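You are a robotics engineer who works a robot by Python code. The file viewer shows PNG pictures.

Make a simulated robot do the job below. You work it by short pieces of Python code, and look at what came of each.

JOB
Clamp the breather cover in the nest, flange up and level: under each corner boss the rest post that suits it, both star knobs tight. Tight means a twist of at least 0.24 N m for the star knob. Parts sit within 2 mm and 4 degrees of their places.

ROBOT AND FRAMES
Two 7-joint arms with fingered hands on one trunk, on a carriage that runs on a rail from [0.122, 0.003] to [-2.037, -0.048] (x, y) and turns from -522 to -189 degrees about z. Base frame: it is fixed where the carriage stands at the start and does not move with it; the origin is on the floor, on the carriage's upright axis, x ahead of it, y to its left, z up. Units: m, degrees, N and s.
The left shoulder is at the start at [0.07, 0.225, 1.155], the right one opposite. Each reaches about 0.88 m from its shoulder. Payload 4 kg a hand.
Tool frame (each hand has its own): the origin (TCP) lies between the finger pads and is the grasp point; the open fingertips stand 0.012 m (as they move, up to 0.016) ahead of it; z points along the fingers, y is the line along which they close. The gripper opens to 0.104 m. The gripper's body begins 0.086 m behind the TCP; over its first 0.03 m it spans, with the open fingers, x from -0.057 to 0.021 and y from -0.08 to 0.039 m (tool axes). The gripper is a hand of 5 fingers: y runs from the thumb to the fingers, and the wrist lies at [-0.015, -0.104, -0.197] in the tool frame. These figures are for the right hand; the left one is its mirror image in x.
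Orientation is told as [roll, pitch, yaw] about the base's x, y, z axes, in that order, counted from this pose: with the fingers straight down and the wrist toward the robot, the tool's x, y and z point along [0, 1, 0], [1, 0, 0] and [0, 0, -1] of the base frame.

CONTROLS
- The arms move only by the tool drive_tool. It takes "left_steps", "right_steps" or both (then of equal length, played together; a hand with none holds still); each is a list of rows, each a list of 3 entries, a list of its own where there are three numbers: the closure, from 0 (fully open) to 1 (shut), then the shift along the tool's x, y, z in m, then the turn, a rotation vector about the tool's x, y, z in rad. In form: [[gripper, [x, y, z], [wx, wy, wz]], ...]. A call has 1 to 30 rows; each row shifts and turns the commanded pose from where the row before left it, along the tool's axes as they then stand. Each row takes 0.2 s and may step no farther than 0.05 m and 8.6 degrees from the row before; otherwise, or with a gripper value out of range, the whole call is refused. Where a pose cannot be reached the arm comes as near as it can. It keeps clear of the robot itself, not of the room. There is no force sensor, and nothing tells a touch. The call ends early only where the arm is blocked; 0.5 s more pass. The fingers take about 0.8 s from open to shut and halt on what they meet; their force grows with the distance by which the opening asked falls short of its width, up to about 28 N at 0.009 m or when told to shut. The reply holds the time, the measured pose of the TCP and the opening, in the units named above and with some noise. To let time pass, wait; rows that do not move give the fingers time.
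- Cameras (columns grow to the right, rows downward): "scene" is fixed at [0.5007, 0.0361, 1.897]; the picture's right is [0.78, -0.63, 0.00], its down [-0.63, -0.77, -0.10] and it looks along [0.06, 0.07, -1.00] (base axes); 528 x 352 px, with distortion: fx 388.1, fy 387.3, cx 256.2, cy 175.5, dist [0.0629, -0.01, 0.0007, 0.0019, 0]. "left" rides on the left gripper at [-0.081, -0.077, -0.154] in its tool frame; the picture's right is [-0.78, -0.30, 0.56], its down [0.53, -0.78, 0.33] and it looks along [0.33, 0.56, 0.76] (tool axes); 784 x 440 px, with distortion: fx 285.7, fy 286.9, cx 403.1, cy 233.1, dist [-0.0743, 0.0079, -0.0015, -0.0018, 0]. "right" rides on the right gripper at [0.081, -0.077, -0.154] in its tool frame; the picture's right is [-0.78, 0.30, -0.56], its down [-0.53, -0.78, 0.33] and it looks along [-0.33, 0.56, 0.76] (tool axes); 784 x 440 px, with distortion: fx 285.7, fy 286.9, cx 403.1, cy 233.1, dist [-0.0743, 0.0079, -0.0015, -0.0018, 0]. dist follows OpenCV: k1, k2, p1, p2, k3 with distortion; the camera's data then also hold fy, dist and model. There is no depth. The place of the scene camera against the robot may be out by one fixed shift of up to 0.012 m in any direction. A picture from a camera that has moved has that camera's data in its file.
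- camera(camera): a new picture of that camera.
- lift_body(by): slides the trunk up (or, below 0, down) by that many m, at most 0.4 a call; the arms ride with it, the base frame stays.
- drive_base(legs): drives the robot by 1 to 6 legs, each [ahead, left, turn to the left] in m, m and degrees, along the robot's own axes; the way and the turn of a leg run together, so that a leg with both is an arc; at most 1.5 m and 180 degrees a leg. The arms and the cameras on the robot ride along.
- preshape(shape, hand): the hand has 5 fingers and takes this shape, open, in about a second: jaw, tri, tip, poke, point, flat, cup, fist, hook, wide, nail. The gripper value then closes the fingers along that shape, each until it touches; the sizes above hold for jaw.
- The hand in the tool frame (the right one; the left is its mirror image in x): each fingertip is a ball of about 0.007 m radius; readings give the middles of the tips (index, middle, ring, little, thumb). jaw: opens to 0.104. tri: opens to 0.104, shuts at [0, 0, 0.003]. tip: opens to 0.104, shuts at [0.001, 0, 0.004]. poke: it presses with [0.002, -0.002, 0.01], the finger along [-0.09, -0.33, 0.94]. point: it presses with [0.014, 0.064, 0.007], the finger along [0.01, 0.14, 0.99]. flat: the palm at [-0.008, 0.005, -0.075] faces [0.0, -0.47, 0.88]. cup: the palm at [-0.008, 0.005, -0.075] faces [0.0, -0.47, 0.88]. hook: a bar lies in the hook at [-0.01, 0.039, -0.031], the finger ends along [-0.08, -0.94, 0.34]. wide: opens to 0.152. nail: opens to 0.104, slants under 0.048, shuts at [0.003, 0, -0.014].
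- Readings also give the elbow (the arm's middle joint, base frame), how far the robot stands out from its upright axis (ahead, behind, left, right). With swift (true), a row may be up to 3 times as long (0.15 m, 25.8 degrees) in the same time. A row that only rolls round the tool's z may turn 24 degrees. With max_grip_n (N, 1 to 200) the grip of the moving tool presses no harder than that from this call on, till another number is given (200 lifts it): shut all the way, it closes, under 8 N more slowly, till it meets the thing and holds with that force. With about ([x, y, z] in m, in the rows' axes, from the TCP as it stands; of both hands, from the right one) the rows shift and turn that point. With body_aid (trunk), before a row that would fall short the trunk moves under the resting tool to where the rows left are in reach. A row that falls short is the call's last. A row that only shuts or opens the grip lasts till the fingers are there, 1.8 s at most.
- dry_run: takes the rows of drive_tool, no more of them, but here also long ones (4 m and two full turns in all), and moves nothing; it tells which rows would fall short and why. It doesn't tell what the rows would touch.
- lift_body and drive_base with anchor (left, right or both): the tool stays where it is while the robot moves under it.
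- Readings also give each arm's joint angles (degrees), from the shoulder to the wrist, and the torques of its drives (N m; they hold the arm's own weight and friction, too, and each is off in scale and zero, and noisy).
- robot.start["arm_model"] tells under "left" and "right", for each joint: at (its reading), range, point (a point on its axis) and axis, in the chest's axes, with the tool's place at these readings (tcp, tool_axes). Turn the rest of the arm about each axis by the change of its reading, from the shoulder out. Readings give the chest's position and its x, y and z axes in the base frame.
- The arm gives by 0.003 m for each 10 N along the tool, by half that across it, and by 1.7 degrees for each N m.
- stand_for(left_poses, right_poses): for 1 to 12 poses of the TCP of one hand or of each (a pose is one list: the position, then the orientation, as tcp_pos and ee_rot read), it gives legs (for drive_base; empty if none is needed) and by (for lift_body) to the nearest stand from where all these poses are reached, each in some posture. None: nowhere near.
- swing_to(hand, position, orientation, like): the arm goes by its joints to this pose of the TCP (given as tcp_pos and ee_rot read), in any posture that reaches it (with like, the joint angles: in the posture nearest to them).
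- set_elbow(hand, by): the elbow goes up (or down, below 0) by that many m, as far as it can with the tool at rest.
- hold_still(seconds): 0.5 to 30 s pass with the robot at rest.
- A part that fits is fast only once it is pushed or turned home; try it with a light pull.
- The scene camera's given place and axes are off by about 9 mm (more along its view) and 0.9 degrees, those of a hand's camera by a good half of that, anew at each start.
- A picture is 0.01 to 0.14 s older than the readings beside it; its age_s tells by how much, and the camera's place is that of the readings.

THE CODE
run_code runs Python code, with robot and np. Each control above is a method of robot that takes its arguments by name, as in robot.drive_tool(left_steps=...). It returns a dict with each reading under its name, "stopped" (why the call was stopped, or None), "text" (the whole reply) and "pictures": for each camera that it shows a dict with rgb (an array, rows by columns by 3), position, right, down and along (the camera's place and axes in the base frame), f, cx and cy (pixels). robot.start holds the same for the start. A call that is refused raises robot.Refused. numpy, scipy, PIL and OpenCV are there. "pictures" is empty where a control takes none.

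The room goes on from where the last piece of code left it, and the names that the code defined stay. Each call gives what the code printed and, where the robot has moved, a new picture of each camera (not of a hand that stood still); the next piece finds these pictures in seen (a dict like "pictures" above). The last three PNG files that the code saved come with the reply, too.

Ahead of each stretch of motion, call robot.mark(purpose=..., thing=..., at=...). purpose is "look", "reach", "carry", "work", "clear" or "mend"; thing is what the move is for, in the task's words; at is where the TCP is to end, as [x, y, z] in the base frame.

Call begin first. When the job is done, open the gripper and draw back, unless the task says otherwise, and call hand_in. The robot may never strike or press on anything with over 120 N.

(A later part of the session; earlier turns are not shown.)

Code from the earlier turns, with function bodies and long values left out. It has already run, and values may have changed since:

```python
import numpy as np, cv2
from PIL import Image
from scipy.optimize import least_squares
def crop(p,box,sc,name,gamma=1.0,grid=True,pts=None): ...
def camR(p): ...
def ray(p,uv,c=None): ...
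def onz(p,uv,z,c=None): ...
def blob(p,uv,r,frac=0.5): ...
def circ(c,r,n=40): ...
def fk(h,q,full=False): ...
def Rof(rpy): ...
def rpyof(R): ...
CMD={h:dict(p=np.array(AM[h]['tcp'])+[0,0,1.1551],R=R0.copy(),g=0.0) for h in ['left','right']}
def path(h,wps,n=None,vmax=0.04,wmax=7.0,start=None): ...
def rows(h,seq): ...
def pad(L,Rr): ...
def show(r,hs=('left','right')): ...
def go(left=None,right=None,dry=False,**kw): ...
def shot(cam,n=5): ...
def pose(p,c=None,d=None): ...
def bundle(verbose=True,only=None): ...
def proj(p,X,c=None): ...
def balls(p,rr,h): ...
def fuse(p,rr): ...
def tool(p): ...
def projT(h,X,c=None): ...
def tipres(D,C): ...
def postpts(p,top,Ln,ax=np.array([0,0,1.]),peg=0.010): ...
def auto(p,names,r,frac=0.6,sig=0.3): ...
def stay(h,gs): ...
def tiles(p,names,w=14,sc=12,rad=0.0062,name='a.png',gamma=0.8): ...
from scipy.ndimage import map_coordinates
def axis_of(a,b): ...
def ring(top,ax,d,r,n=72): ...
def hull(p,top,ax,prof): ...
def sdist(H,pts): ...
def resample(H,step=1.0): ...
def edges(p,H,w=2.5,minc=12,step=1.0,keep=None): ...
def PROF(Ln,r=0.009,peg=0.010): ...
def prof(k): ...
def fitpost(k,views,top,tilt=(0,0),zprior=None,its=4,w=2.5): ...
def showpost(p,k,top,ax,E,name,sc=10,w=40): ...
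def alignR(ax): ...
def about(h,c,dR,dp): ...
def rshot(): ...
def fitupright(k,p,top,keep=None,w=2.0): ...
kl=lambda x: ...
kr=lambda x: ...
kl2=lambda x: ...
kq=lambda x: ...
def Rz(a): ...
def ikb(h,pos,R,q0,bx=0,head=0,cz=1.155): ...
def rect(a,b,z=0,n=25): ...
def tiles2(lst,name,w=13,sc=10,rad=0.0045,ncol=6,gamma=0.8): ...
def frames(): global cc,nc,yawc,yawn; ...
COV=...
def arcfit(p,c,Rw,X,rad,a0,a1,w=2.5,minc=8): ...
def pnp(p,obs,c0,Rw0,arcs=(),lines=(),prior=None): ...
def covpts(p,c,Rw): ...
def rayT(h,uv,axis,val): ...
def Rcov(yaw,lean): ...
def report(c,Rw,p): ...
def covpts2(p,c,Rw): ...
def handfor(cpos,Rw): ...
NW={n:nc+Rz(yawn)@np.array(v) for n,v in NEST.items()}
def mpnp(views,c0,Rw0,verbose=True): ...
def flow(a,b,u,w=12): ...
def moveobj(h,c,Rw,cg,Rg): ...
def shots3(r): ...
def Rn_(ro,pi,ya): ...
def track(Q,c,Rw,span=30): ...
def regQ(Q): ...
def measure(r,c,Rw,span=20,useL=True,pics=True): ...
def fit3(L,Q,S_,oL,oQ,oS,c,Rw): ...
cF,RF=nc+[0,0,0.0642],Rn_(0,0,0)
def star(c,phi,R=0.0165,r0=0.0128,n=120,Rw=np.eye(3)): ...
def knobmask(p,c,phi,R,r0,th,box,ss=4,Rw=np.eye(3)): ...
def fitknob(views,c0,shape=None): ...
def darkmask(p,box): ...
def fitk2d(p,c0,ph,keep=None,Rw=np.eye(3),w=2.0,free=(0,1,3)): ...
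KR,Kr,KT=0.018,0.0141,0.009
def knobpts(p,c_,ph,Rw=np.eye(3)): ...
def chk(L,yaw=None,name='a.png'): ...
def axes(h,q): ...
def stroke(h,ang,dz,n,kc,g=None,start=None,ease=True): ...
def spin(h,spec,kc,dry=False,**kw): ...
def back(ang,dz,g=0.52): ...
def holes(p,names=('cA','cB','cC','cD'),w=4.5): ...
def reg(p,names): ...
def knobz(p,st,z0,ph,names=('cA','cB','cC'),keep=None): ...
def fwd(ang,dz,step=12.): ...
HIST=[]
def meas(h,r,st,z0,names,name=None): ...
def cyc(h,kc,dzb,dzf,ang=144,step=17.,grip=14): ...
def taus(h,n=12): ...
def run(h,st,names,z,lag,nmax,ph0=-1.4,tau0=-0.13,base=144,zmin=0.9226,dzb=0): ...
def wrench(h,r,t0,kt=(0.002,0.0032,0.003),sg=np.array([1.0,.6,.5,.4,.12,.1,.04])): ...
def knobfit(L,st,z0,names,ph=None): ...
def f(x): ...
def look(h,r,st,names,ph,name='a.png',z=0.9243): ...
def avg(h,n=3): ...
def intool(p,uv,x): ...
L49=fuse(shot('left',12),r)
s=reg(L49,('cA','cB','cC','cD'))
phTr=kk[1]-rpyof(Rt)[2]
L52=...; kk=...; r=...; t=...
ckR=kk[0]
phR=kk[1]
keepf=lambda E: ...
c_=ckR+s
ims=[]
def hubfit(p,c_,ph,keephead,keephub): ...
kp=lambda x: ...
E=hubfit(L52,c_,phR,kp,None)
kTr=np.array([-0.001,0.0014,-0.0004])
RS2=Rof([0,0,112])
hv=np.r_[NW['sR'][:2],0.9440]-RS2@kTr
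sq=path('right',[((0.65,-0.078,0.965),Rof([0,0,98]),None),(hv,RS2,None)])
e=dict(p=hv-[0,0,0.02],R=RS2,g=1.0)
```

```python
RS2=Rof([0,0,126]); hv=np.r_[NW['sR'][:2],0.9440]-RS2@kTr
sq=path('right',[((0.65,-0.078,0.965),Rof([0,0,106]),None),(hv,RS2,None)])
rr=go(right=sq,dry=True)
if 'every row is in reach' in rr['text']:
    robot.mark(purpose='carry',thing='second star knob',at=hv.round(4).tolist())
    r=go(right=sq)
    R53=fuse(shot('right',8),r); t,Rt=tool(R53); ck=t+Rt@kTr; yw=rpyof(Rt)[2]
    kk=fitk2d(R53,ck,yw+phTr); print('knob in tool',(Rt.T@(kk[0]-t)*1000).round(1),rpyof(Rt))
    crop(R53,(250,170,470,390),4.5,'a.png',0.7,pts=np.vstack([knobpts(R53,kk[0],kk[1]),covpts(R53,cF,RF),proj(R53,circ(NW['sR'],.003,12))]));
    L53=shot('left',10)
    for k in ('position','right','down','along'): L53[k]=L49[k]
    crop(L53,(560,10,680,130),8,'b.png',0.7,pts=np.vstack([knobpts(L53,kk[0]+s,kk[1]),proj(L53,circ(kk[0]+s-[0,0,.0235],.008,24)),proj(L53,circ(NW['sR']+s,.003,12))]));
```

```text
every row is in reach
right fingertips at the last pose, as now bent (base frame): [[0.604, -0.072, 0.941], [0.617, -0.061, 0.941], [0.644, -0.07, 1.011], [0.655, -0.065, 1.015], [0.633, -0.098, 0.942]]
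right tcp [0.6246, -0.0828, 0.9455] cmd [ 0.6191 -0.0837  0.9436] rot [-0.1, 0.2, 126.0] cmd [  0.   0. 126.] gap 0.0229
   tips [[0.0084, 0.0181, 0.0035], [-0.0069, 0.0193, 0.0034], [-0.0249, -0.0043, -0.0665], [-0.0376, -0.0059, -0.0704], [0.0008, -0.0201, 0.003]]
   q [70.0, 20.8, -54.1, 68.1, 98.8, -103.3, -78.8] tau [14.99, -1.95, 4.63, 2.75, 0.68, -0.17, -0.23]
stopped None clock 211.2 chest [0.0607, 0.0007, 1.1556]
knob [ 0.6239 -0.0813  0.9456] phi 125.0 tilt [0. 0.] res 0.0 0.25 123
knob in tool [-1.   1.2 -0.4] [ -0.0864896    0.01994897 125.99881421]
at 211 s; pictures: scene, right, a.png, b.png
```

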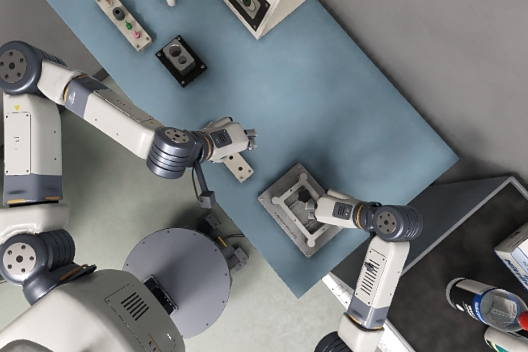

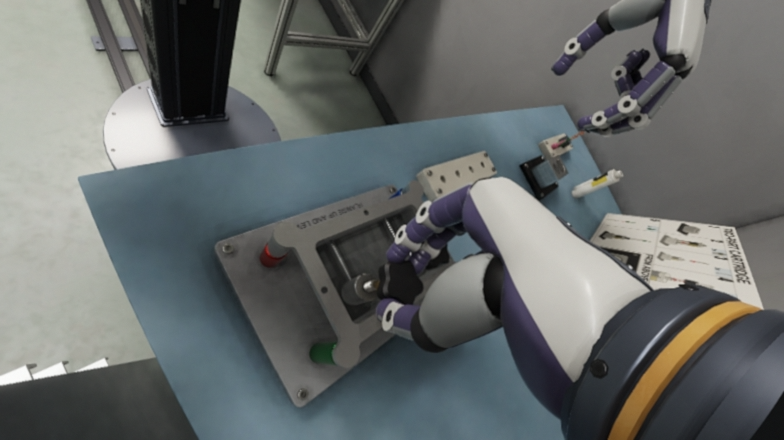

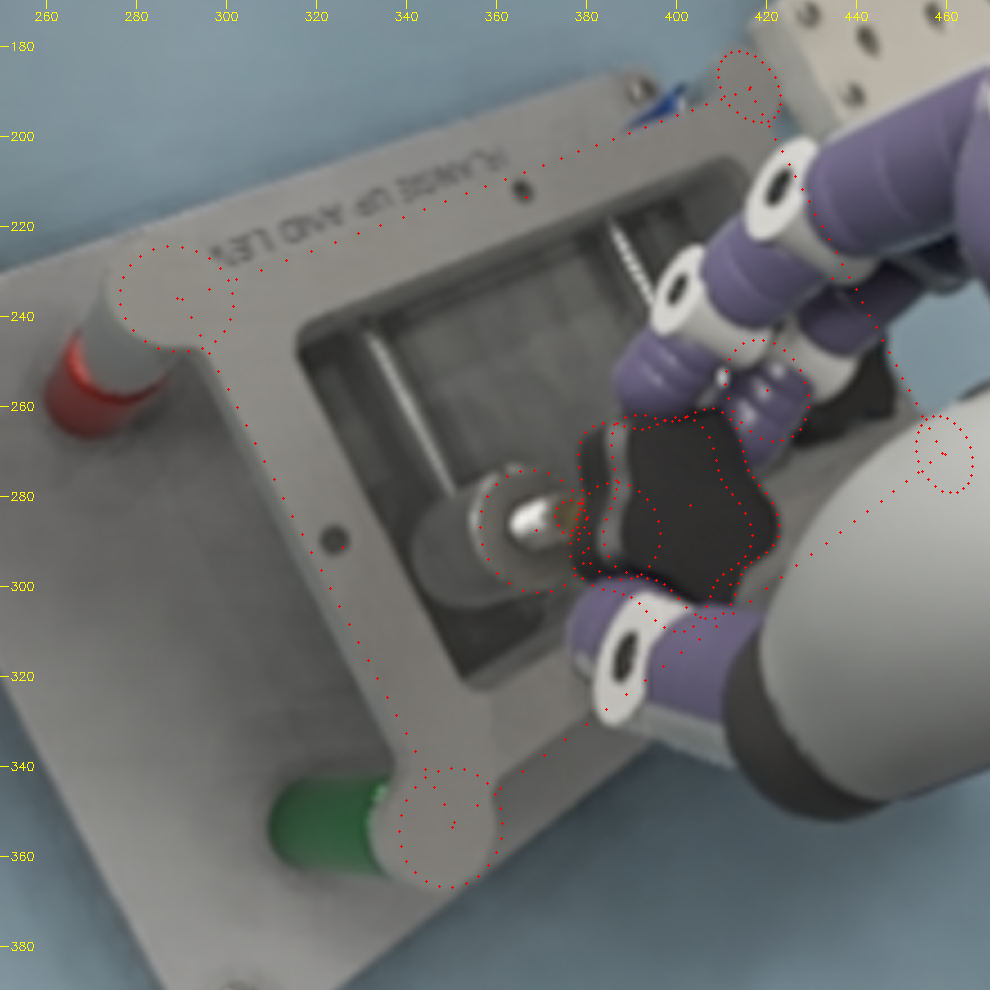

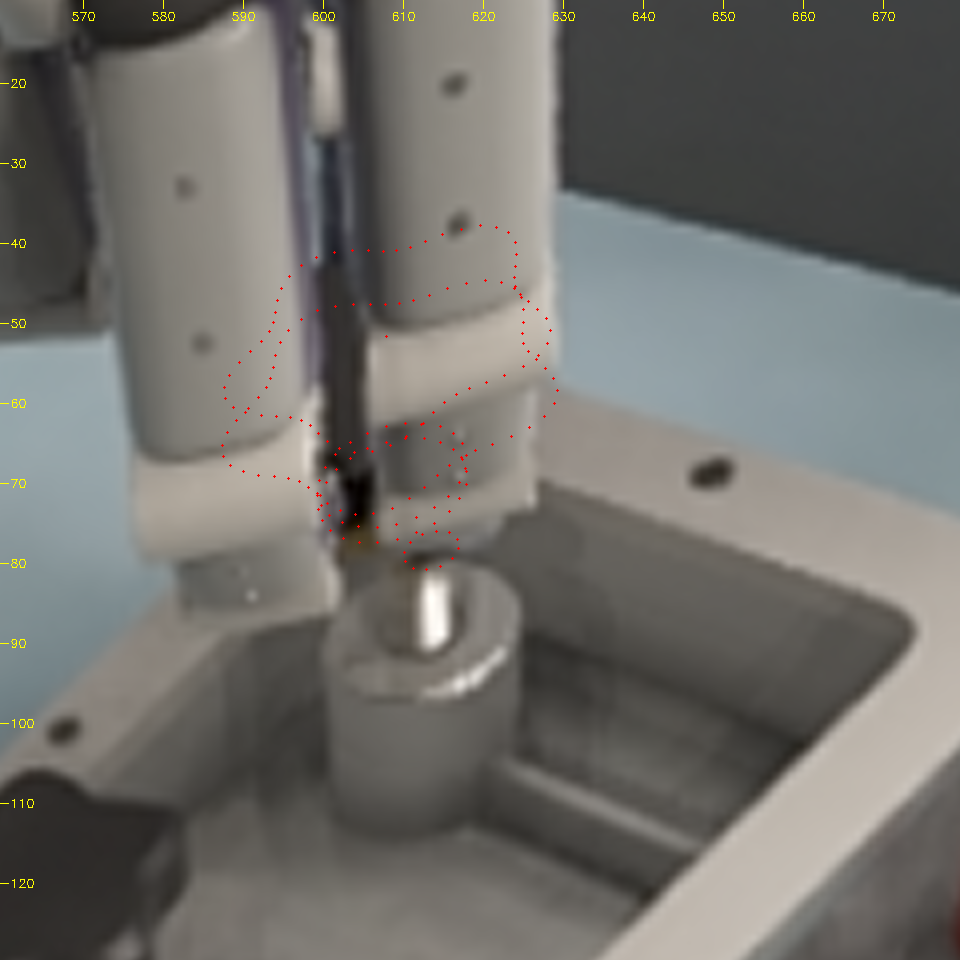

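```python
def regR(p,extra={}):
    ob=holes(p,('cB','cC')); ob.update(extra)
    def f(x): return np.r_[np.concatenate([proj(p,cF+x+RF@np.array(COV[n]))[0]-u for n,u in ob.items()]),x/0.001*0.3]
    o=least_squares(f,np.zeros(3),x_scale=1e-3); print('reg',(o.x*1000).round(2),o.fun[:-3].round(2),ob); return o.x
s53=regR(R53)
# rims of the boss and the two corner ears
def rimfit(p,s0,rims,lines=()):
    x=s0.copy()
    for it in range(2):
        E=[edges(p,proj(p,circ(cF+x+RF@np.array(COV[n]),rad,60)),1.5,5,1.0,keep=kp) for n,rad,kp in rims]
        ob=holes(p,('cB','cC'))
        def f(x):
            o=[proj(p,cF+x+RF@np.array(COV[n]))[0]*2-u*2 for n,u in ob.items()]
            for (n,rad,kp),e in zip(rims,E):
                if len(e)>2:
                    c=cF+x+RF@np.array(COV[n]); o.append((np.linalg.norm(np.atleast_2d(onz(p,e,c[2]))-c,axis=1)-rad)*1300*0.5)
            return np.concatenate(o+[x/0.001*0.3])
        o=least_squares(f,x,x_scale=1e-3,loss='soft_l1',f_scale=.4); x=o.x
    print('rimfit',(x*1000).round(2),[len(e) for e in E],np.median(np.abs(o.fun)).round(2)); return x,np.vstack([e for e in E if len(e)])
s53b,E=rimfit(R53,s53,[('boreB',.011,lambda x:x[0]<372),('BC',.009,lambda x:x[1]<232),('AB',.009,lambda x:x[1]>358 or x[0]>356)])
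for ss_ in (s53,s53b): print('knob - stud',((kk[0]-NW['sR']-ss_)*1000).round(1))
crop(R53,(270,200,420,380),5.5,'a.png',0.7,pts=np.vstack([covpts(R53,cF+s53b,RF),proj(R53,circ(NW['sR']+s53b,.003,12))]));
print(R53['raw'],R53['position'],r['robot x, y, heading'],r['chest axes'])
for u in [(569,100),(650,68),(642,135),(554,163)]: print(flow(L49,L53,u,6).round(2))
```

```text
reg [-1.47 -0.71  0.4 ] [ 0.28  0.03 -0.25  0.06] {'cB': array([323.85217339, 289.56251369]), 'cC': array([365.62510921, 211.94184975])}
rimfit [-1.52 -2.54  3.21] [49, 24, 32] 0.29
knob - stud [ 6.3  1.3 31.5]
knob - stud [ 6.4  3.2 28.7]
[ 0.6026 -0.1926  1.0988] [ 0.60341624 -0.1925298   1.09910237] [0.0595, 0.0003, 0.3] [[1.0, 0.0024, 0.0], [-0.0024, 1.0, 0.0001], [0.0, -0.0001, 1.0]]
[-1.29  0.52]
[-1.97  0.75]
[-1.98  0.29]
[-1.27  0.21]
at 211 s; pictures: a.png
```

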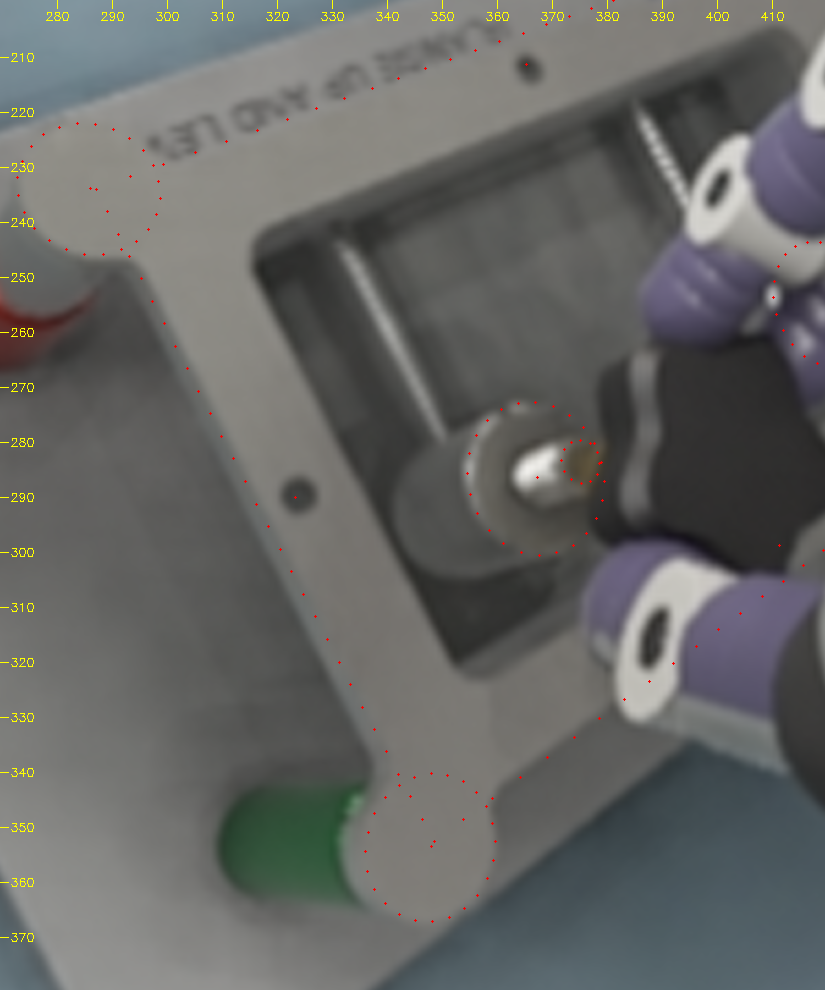

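```python
def regL(p,s0):
    ob={}
    for n in ('cA','cB','cC','cD'):
        u=proj(p,cF+s0+RF@np.array(COV[n]))[0]; ob[n]=blob(p,u,5)
    def f(x): return np.r_[np.concatenate([proj(p,cF+x+RF@np.array(COV[n]))[0]-u for n,u in ob.items()]),(x-s0)/0.002*0.3]
    o=least_squares(f,s0,x_scale=1e-3,loss='soft_l1',f_scale=.5); print('regL',(o.x*1000).round(2),o.fun[:-3].round(2)); return o.x
sL53=regL(L53,s)
sL52=regL(L52,s)
# tool points: slit between the two fingers at several heights
def slit(t,Rt): return t+np.array([[0.0008,0.030,zz] for zz in (-0.004,-0.008,-0.012,-0.02,-0.03,-0.04)])@Rt.T
tt_=t-s53
crop(L53,(570,30,640,100),13,'b.png',0.7,pts=np.vstack([proj(L53,slit(tt_+sL53,Rt)),proj(L53,circ(NW['sR']+sL53,.003,12)),proj(L53,circ(kk[0]-s53+sL53-[0,0,.0235],.008,24)),proj(L53,np.array(r['right_fingertips'])[[0,1]]@Rt.T+tt_+sL53)]));
print('px per mm y',proj(L53,tt_+[0,.001,0])-proj(L53,tt_),'z',proj(L53,tt_+[0,0,.001])-proj(L53,tt_))
```

```text
regL [ 2.63 -0.29  0.46] [-0.24  0.09 -0.36 -0.16  0.29 -0.2   0.28  0.37]
regL [ 2.58 -0.34  0.48] [-0.28  0.14 -0.41 -0.17  0.36 -0.23  0.28  0.36]
px per mm y [[-0.7991712   0.79199005]] z [[-0.03474906 -0.86303959]]
at 211 s; pictures: b.png
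```

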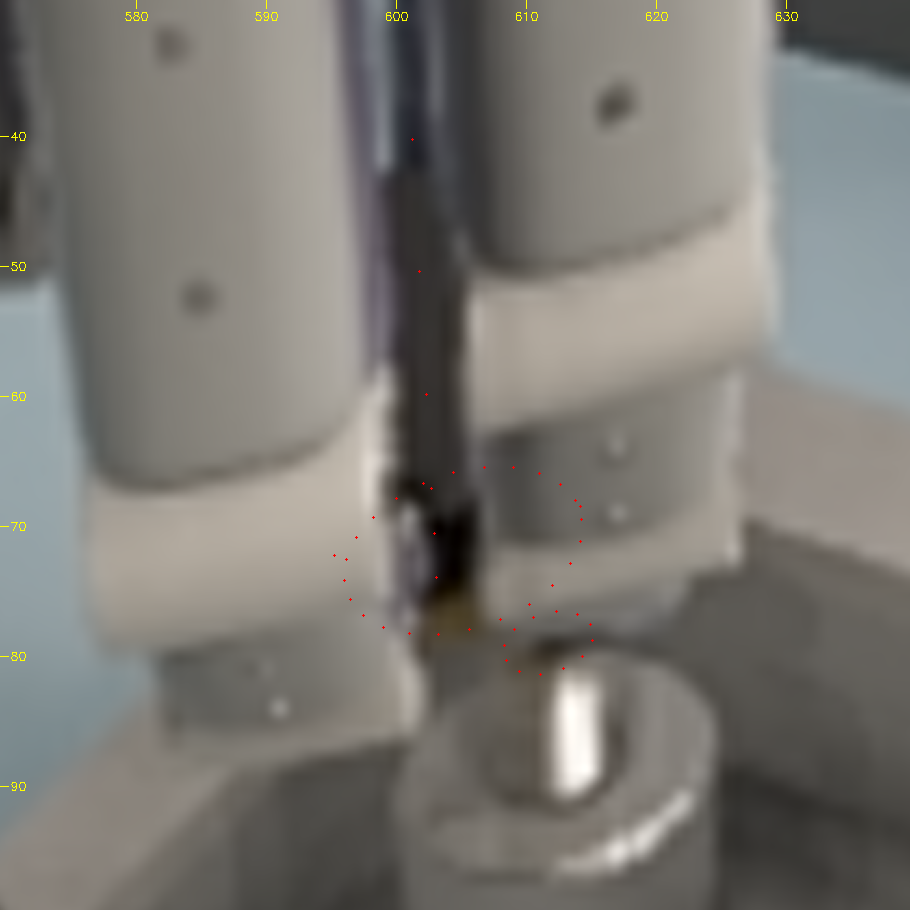

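```python
p0=CMD['right']['p'].copy()
r=go(right=path('right',[(p0+[-0.0063,-0.0011,-0.004],None,None)],n=4))
def chkR(r,name='a.png'):
    R_=fuse(shot('right',8),r); t,Rt=tool(R_); ck=t+Rt@kTr; yw=rpyof(Rt)[2]
    kk=fitk2d(R_,ck,yw+phTr); s_=regR(R_)
    print('knob in tool',(Rt.T@(kk[0]-t)*1000).round(1),rpyof(Rt).round(2),'knob - stud',((kk[0]-NW['sR']-s_)*1000).round(1))
    crop(R_,(300,200,450,360),6,name,0.7,pts=np.vstack([knobpts(R_,kk[0],kk[1]),covpts(R_,cF+s_,RF),proj(R_,circ(NW['sR']+s_,.003,12))]))
    L_=shot('left',10)
    for k in ('position','right','down','along'): L_[k]=L49[k]
    sl_=regL(L_,sL53); tt_=t-s_
    crop(L_,(575,35,645,105),13,'b.png',0.7,pts=np.vstack([proj(L_,slit(tt_+sl_,Rt)),proj(L_,circ(NW['sR']+sl_,.003,12)),proj(L_,circ(kk[0]-s_+sl_-[0,0,.0235],.008,24))]))
    return R_,L_,kk[0]-NW['sR']-s_
R54,L54,off=chkR(r)
```

```text
right tcp [0.6174, -0.0836, 0.9399] cmd [ 0.6128 -0.0848  0.9396] rot [-0.1, 0.2, 125.9] cmd [  0.   0. 126.] gap 0.0232
   tips [[0.0084, 0.0181, 0.0035], [-0.0091, 0.0192, 0.0044], [-0.0249, -0.0043, -0.0665], [-0.0376, -0.0059, -0.0704], [0.0018, -0.0206, 0.0025]]
   q [68.9, 21.8, -54.0, 70.3, 98.8, -102.8, -77.9] tau [14.32, -1.42, 5.34, 2.99, 0.68, -0.2, -0.16]
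stopped None clock 212.4 chest [0.0607, 0.0009, 1.1556]
knob [ 0.6181 -0.0825  0.941 ] phi 122.2 tilt [0. 0.] res 0.14 0.29 118
reg [-0.46 -0.54  0.1 ] [ 0.24  0.05 -0.25 -0.04] {'cB': array([331.20500435, 296.22398623]), 'cC': array([372.2684961 , 216.55962629])}
knob in tool [-0.7  0.9 -0.4] [ -0.12   0.18 125.97] knob - stud [-0.5 -0.  27.2]
regL [ 2.69 -0.57  0.3 ] [-0.21  0.12 -0.48 -0.14  0.3  -0.26  0.3   0.37]
at 212 s; pictures: scene, right, a.png, b.png
```

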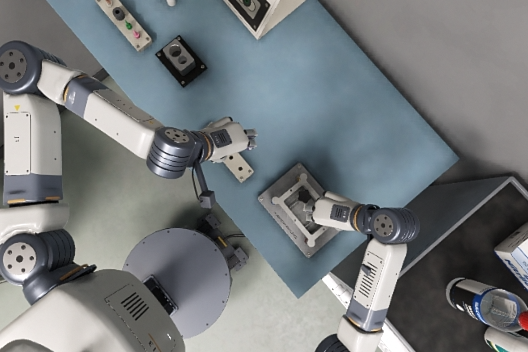

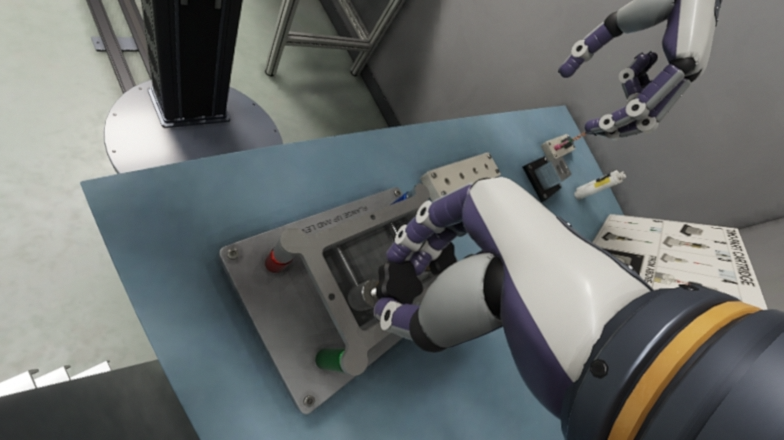

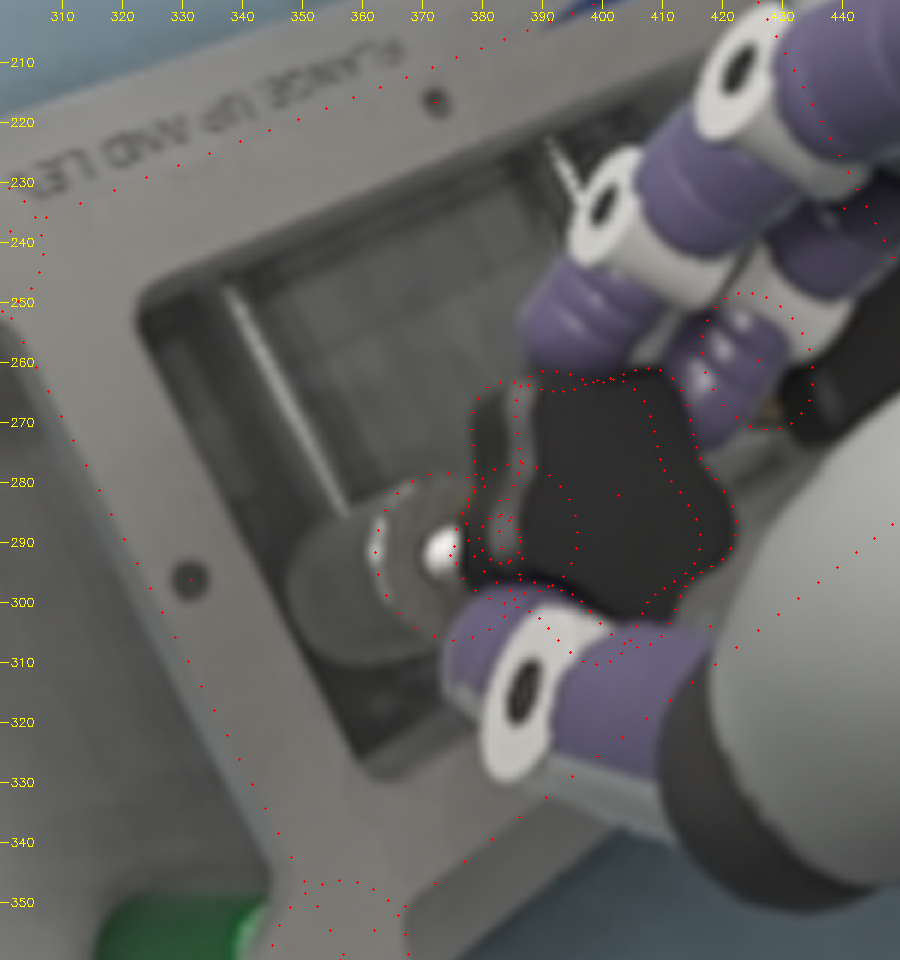

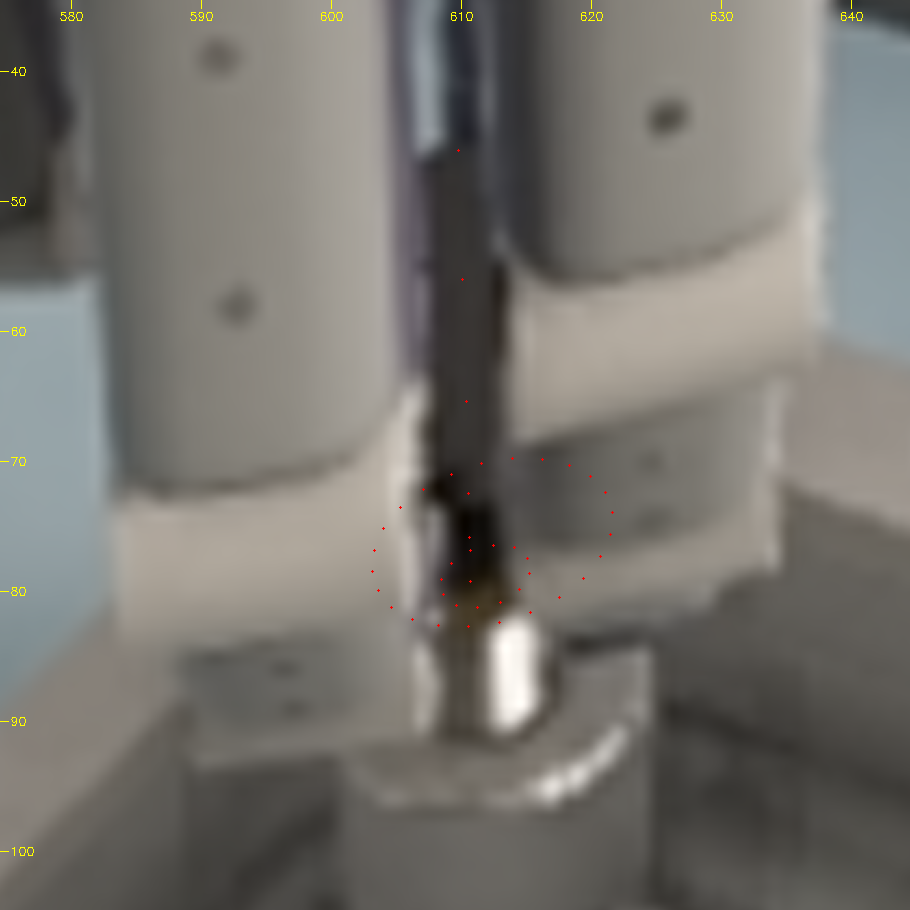

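```python
t,Rt=tool(R54); kk=fitk2d(R54,t+Rt@kTr,122.2,free=(0,1,3,4,5))
kk=fitk2d(R53,tool(R53)[0]+tool(R53)[1]@kTr,125,free=(0,1,3,4,5))
kTr=np.array([-0.0007,0.0009,-0.0004]); phTr=-3.5
robot.mark(purpose='carry',thing='second star knob',at=[0.619,-0.083,0.929])
p0=CMD['right']['p'].copy()
r=go(right=path('right',[(p0+[0.0005,0,-0.003],None,None),(p0+[0.0005,0,-0.0125],None,None)],n=7))
R55,L55,off=chkR(r)
```

```text
knob [ 0.6179 -0.0825  0.941 ] phi 121.3 tilt [ 0.3 -1.5] res 0.05 0.28 122
knob [ 0.6241 -0.0815  0.9456] phi 125.7 tilt [1.2 1.3] res 0.02 0.22 124
right tcp [0.6169, -0.0831, 0.928] cmd [ 0.6133 -0.0848  0.9271] rot [-0.2, 0.2, 125.9] cmd [  0.   0. 126.] gap 0.0233
   tips [[0.0083, 0.0166, 0.004], [-0.0092, 0.0193, 0.0028], [-0.0249, -0.0043, -0.0665], [-0.0376, -0.0059, -0.0704], [0.0011, -0.0206, 0.0023]]
   q [67.7, 21.9, -54.1, 70.4, 98.1, -102.0, -78.6] tau [12.1, -0.83, 4.29, 3.27, 0.99, -0.47, 0.01]
stopped None clock 214.2 chest [0.061, 0.001, 1.1556]
knob [ 0.6179 -0.082   0.9292] phi 122.4 tilt [0. 0.] res 0.03 0.35 121
reg [-1.45 -0.57  0.2 ] [ 0.19  0.03 -0.16  0.05] {'cB': array([337.45544117, 294.07545464]), 'cC': array([378.77163631, 211.58018413])}
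knob in tool [-1.7  0.7 -0.4] [ -0.23   0.01 125.95] knob - stud [ 0.2  0.5 15.3]
regL [ 2.43 -0.51  0.62] [-0.17  0.1  -0.45 -0.14  0.21 -0.26  0.33  0.4 ]
at 214 s; pictures: scene, right, a.png, b.png
```

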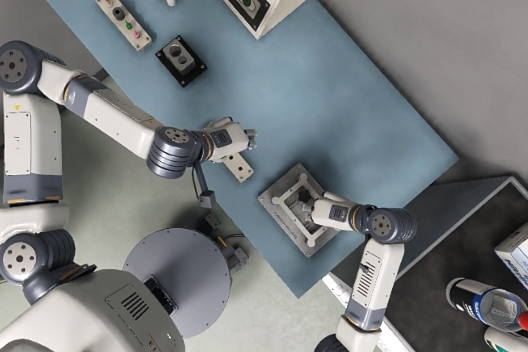

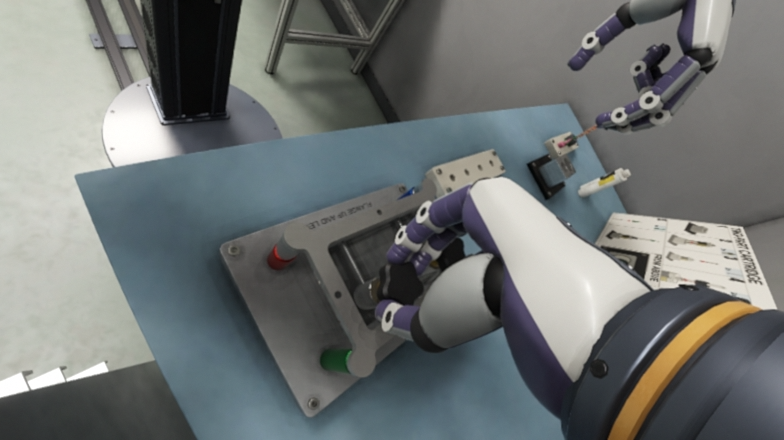

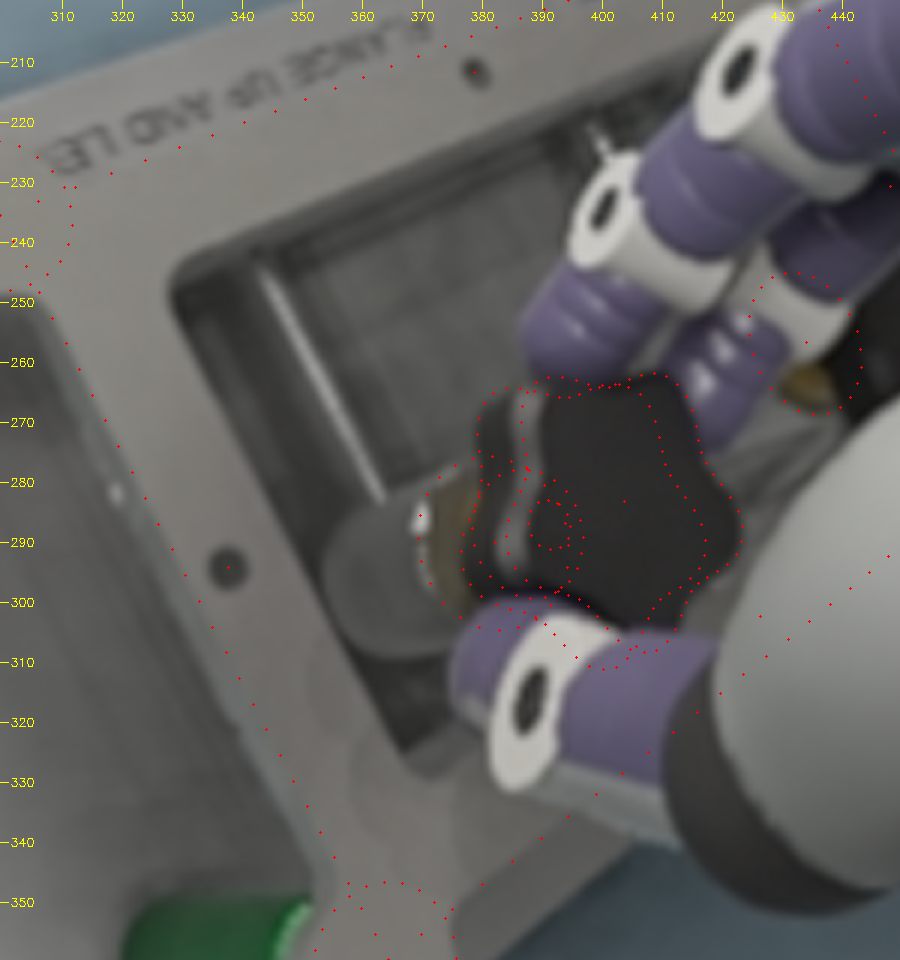

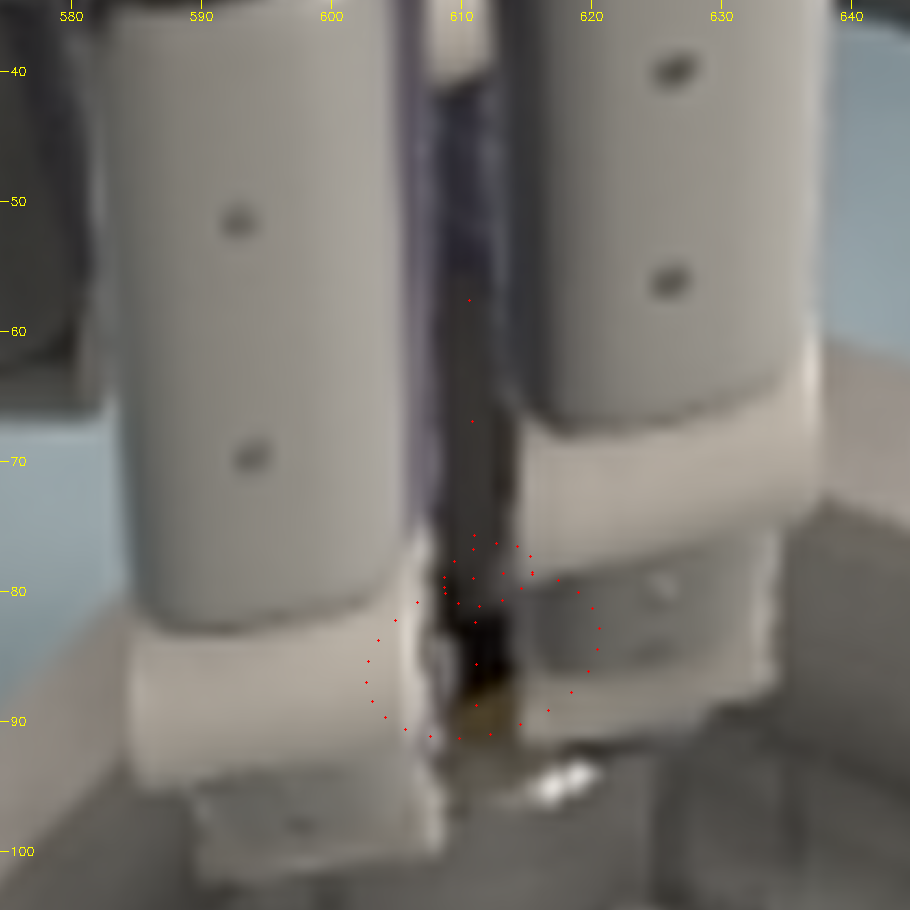

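```python
kcR=np.array([-0.0012,0.0009])
robot.mark(purpose='work',thing='second star knob',at=[0.618,-0.081,0.928])
r=go(right=stroke('right',-144,-0.0005,21,kcR),max_grip_n=15)
R56=fuse(shot('right',8),r); t,Rt=tool(R56); yw=rpyof(Rt)[2]
kk=fitk2d(R56,t+Rt@kTr,yw+phTr)
crop(R56,(240,170,480,400),4.2,'a.png',0.7,pts=np.vstack([knobpts(R56,kk[0],kk[1]),covpts(R56,cF,RF)]));
L56=shot('left',10)
for k in ('position','right','down','along'): L56[k]=L49[k]
crop(L56,(540,20,680,160),7,'b.png',0.7);
```

```text
right tcp [0.6178, -0.08, 0.9302] cmd [ 0.6132 -0.0819  0.9266] rot [0.3, -0.2, -18.2] cmd [ -0.   0. -18.] gap 0.0221
   tips [[0.009, 0.0185, 0.0042], [-0.0101, 0.0189, 0.004], [-0.0249, -0.0043, -0.0665], [-0.0376, -0.0059, -0.0704], [0.0009, -0.02, 0.0033]]
   q [58.5, 22.4, -57.7, 109.2, 26.1, -110.5, 75.1] tau [10.21, -2.57, 4.49, 4.61, 0.13, -0.16, -0.25]
stopped None clock 219.1 chest [0.0621, 0.0003, 1.1556]
knob [ 0.6196 -0.0818  0.9301] phi -21.3 tilt [0. 0.] res -0.04 0.35 131
at 219 s; pictures: scene, right, a.png, b.png
```

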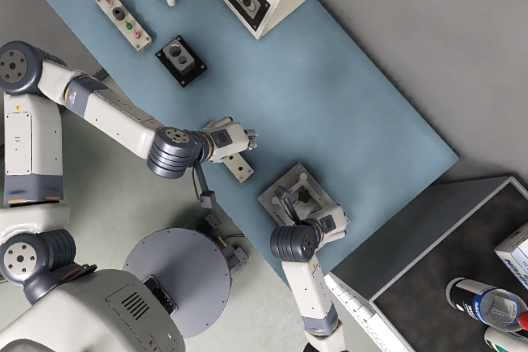

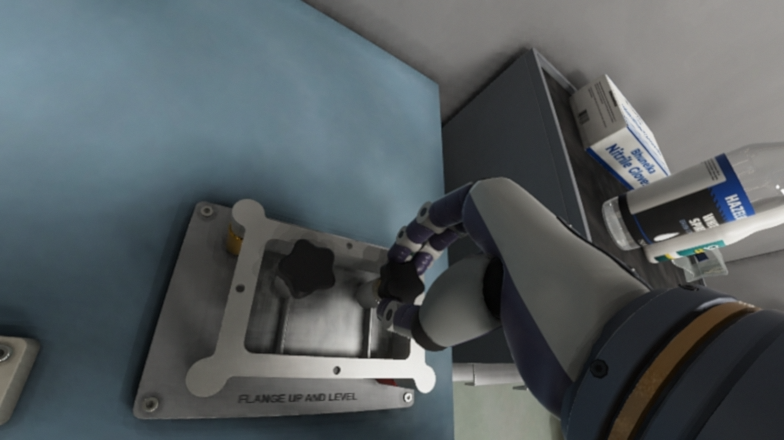

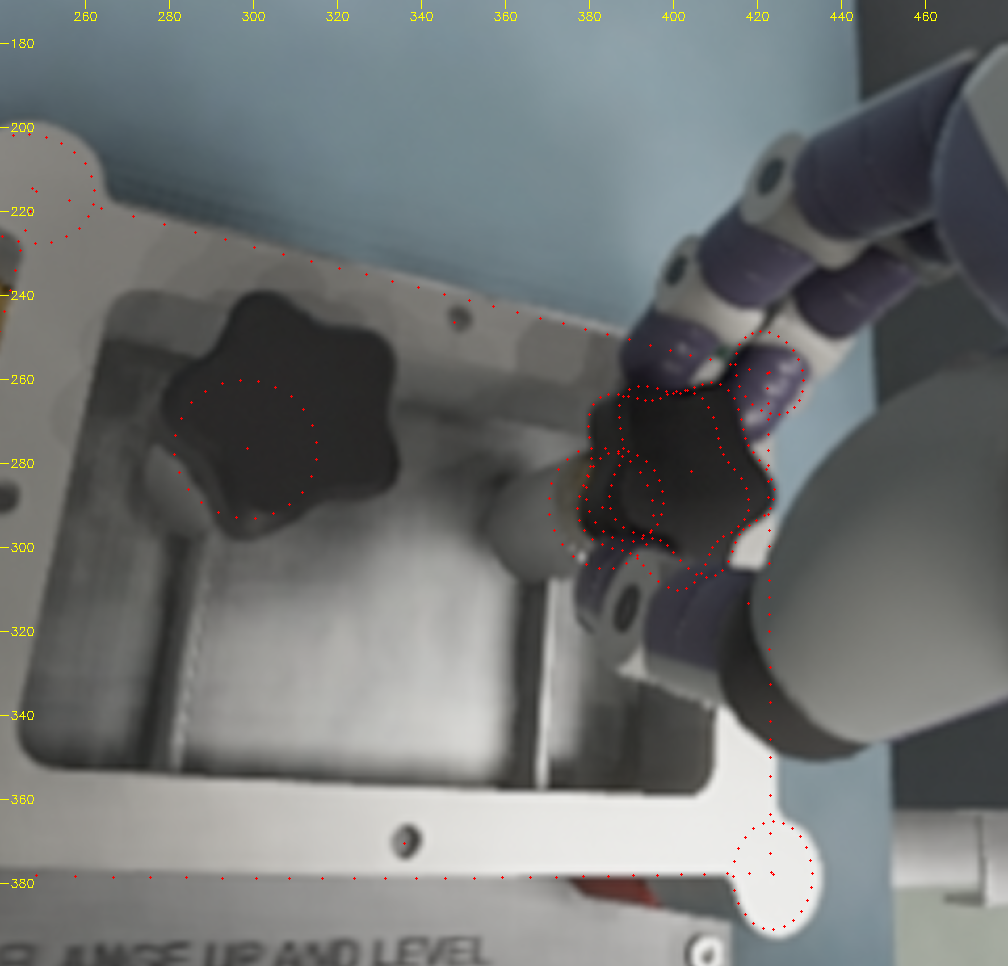

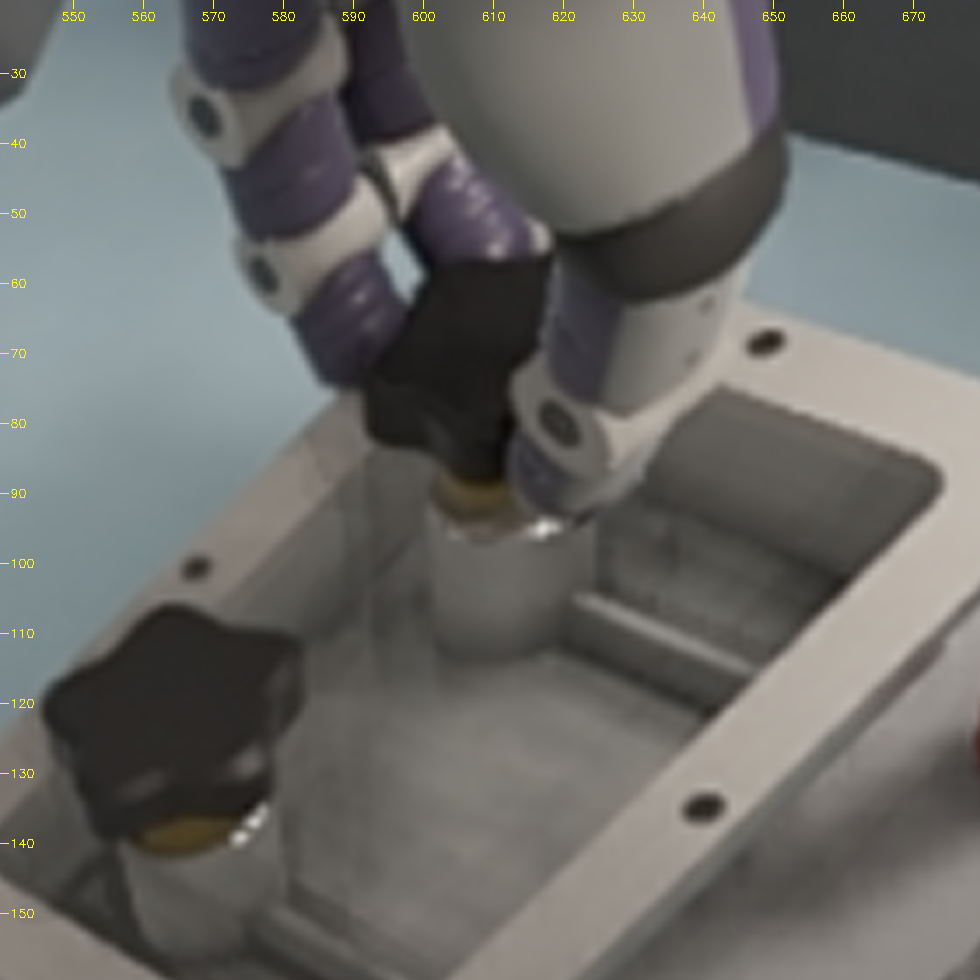

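```python
NR_=('cA','cC','cD')
def measR(r,z0,name='a.png'):
    L=fuse(shot('right',6),r); t,Rt=tool(L); yw=rpyof(Rt)[2]; s=reg(L,NR_)
    c0=np.r_[NW['sR'][:2],z0]+s; ph=yw
    for i in range(2):
        k_=fitk2d(L,c0,ph,free=(2,3)); ph=k_[1]
    z=k_[0][2]-s[2]; lag=(ph-yw+36)%72-36; kt=Rt.T@(k_[0]-t)
    print('>>> top z %.4f lag %.1f knob in tool'%(z,lag),(kt*1000).round(1),'tau',r['right_joint torques'][4:],'thumb',r['right_fingertips'][4])
    HIST.append(('right',r['clock'],round(z,4),round(lag,1),r['right_joint torques'][6]))
    crop(L,(320,220,460,350),7,name,0.6,pts=proj(L,star(k_[0],ph,KR-.0009,Kr-.0009,60)))
    return L,z,lag
_,z,lag=measR(r,0.929)
TURN=[144]
def runR(z,lag,nmax,dzb=0,ph0=-1.5,zmin=0.9252,grip=16):
    for i in range(nmax):
        ang=144+lag-ph0
        r=spin('right',back(ang,dzb if i==0 else 0,0.6)+fwd(ang,-0.0005,18.),kcR,max_grip_n=grip)
        L,z,lag=measR(r,z-0.0005); TURN.append(ang-(lag-ph0))
        if r['stopped'] or abs(lag-1)>8 or abs(r['right_fingertips'][4][0])>0.004 or z<zmin: break
    print('turned',sum(TURN)); return r,L,z,lag
robot.mark(purpose='work',thing='second star knob',at=[0.618,-0.081,0.926])
r,R57,z,lag=runR(z,lag,2)
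```

```text
reg [ 0.5  -0.36  1.07] [-0.5   0.07  0.25 -0.15  0.06  0.15]
knob [ 0.6196 -0.0823  0.9295] phi -21.2 tilt [0. 0.] res 0.12 0.43 134
knob [ 0.6196 -0.0823  0.9296] phi -21.4 tilt [0. 0.] res 0.1 0.45 133
>>> top z 0.9285 lag -3.3 knob in tool [-2.3  1.8  0.2] tau [0.13, -0.16, -0.25] thumb [0.0009, -0.02, 0.0033]
right tcp [0.6195, -0.0809, 0.9271] cmd [ 0.6132 -0.0819  0.9261] rot [0.3, -0.3, -18.1] cmd [ -0.   0. -18.] gap 0.0201
   tips [[0.0103, 0.016, 0.0045], [-0.0078, 0.0195, 0.0052], [-0.0249, -0.0043, -0.0665], [-0.0372, -0.0052, -0.0709], [0.0, -0.02, 0.0031]]
   q [59.7, 23.1, -59.3, 109.2, 27.4, -109.7, 76.4] tau [11.96, -2.25, 4.99, 4.5, -0.21, -0.45, -0.27]
stopped None clock 225.1 chest [0.0617, 0.0011, 1.1545]
reg [ 0.03 -1.54  0.85] [-0.61  0.02  0.31 -0.    0.01 -0.03]
knob [ 0.6191 -0.0835  0.9284] phi -16.9 tilt [0. 0.] res 0.02 0.21 125
knob [ 0.6191 -0.0835  0.9284] phi -17.0 tilt [0. 0.] res 0.03 0.24 127
>>> top z 0.9275 lag 1.0 knob in tool [-2.9  1.  -1.5] tau [-0.21, -0.45, -0.27] thumb [0.0, -0.02, 0.0031]
right tcp [0.6187, -0.0791, 0.9258] cmd [ 0.6132 -0.0819  0.9256] rot [0.5, -0.2, -17.7] cmd [ -0.   0. -18.] gap 0.0233
   tips [[0.008, 0.016, 0.0037], [-0.0084, 0.0191, 0.0038], [-0.0248, -0.0051, -0.0646], [-0.0371, -0.0057, -0.0709], [0.0, -0.02, 0.0031]]
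   q [60.4, 23.8, -60.5, 109.3, 28.4, -108.6, 77.4] tau [11.56, -1.64, 4.88, 3.33, -0.14, -0.81, -0.4]
stopped None clock 231.0 chest [0.0613, 0.0021, 1.1546]
reg [ 0.55 -1.21  0.18] [-0.51  0.05  0.62 -0.14 -0.3   0.11]
knob [ 0.6196 -0.0832  0.9274] phi -7.1 tilt [0. 0.] res -0.07 0.24 121
knob [ 0.6196 -0.0832  0.9274] phi -7.1 tilt [0. 0.] res -0.09 0.24 122
>>> top z 0.9272 lag 10.7 knob in tool [-3.8  1.3 -1.3] tau [-0.14, -0.81, -0.4] thumb [0.0, -0.02, 0.0031]
turned 418.02031656862636
at 231 s; pictures: scene, a.png
```

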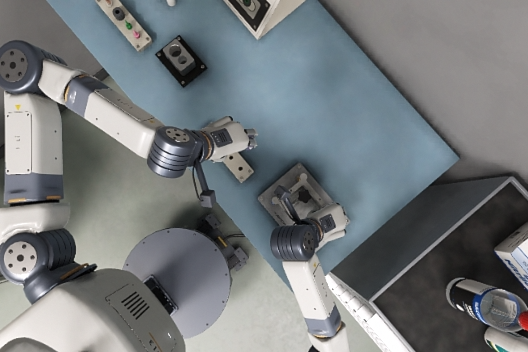

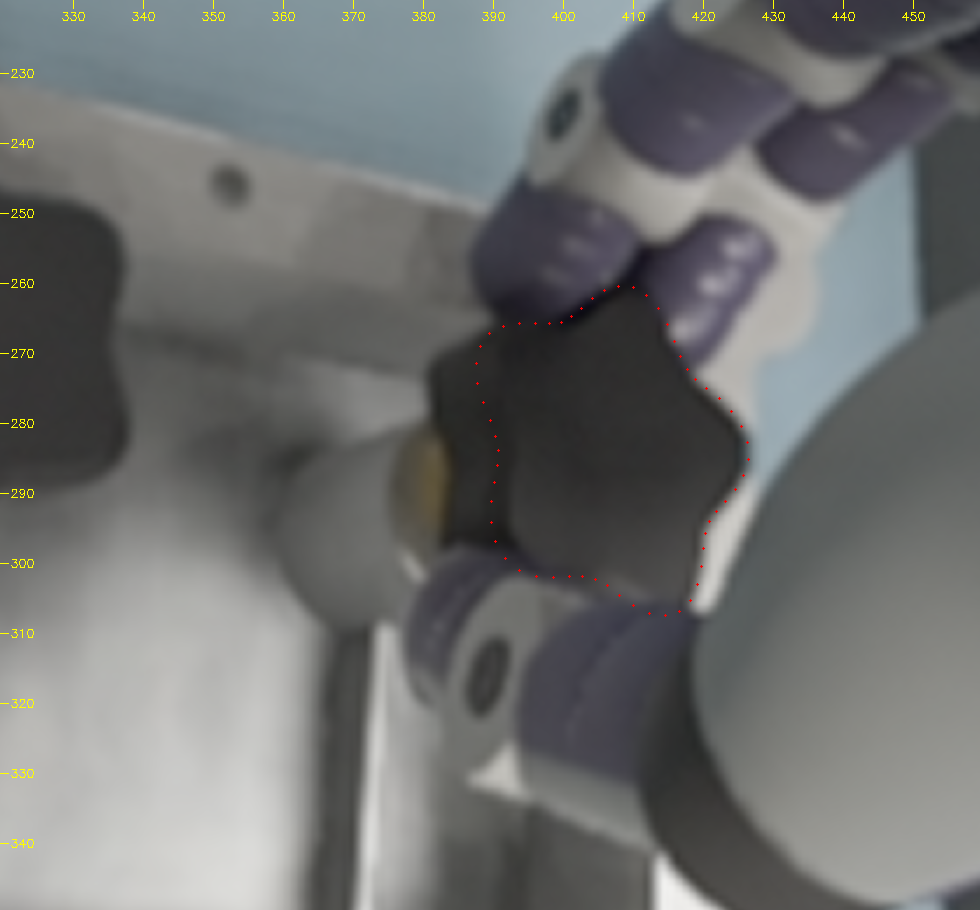

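```python
ang=144+lag+1.5
r=spin('right',back(ang,0,0.6),kcR)
R58=fuse(shot('right',8),r); t,Rt=tool(R58); yw=rpyof(Rt)[2]; s_=regR(R58)
c0=np.r_[NW['sR'][:2],z]+s_
kk=fitk2d(R58,c0,yw-1.5,free=(0,1,3)); print('knob in tool',(Rt.T@(kk[0]-t)*1000).round(1),'by stud',(Rt.T@(c0-t)*1000).round(1),'lag',kk[1]-yw)
crop(R58,(320,200,470,350),6,'a.png',0.6,pts=proj(R58,star(kk[0],kk[1],KR-.0009,Kr-.0009,60)));
L58=shot('left',10)
for k in ('position','right','down','along'): L58[k]=L49[k]
crop(L58,(540,20,680,160),7,'b.png',0.7);
sl_=regL(L58,sL53); print(fitk2d(L58,np.r_[NW['sL'][:2],0.9241]+sl_,27.8,free=(2,3))[:2])
```

```text
right tcp [0.617, -0.0828, 0.9273] cmd [ 0.6136 -0.0848  0.9256] rot [-0.3, -0.5, 138.4] cmd [  0.    0.  138.2] gap 0.0427
   tips [[0.0082, 0.0284, 0.0039], [-0.0078, 0.0271, 0.0044], [-0.0249, -0.0068, -0.0557], [-0.0364, -0.0086, -0.0622], [-0.0003, -0.0289, 0.003]]
   q [71.7, 19.3, -59.6, 63.9, 101.9, -106.6, -91.2] tau [14.32, -1.23, 4.98, 3.01, 0.6, -0.29, -0.15]
stopped None clock 234.0 chest [0.0608, 0.0008, 1.1555]
reg [-1.55 -0.47  0.13] [ 0.19  0.16 -0.17 -0.08] {'cB': array([337.98755699, 281.87205999]), 'cC': array([393.16024532, 215.58571411])}
knob [ 0.6179 -0.0819  0.9273] phi 137.0 tilt [0. 0.] res 0.09 0.33 149
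knob in tool [-1.6  1.1  0.3] by stud [-1.   1.   0.3] lag -1.3305789905264476
regL [ 2.04 -0.28  1.52] [-0.12 -0.07 -2.86  0.07  0.52 -0.33  0.25  0.4 ]
knob [ 0.6196 -0.0181  0.9252] phi 28.2 tilt [0. 0.] res -0.08 0.18 111
(array([ 0.61956033, -0.01806505,  0.92517091]), np.float64(28.223866259353382))
at 234 s; pictures: scene, right, a.png, b.png
```

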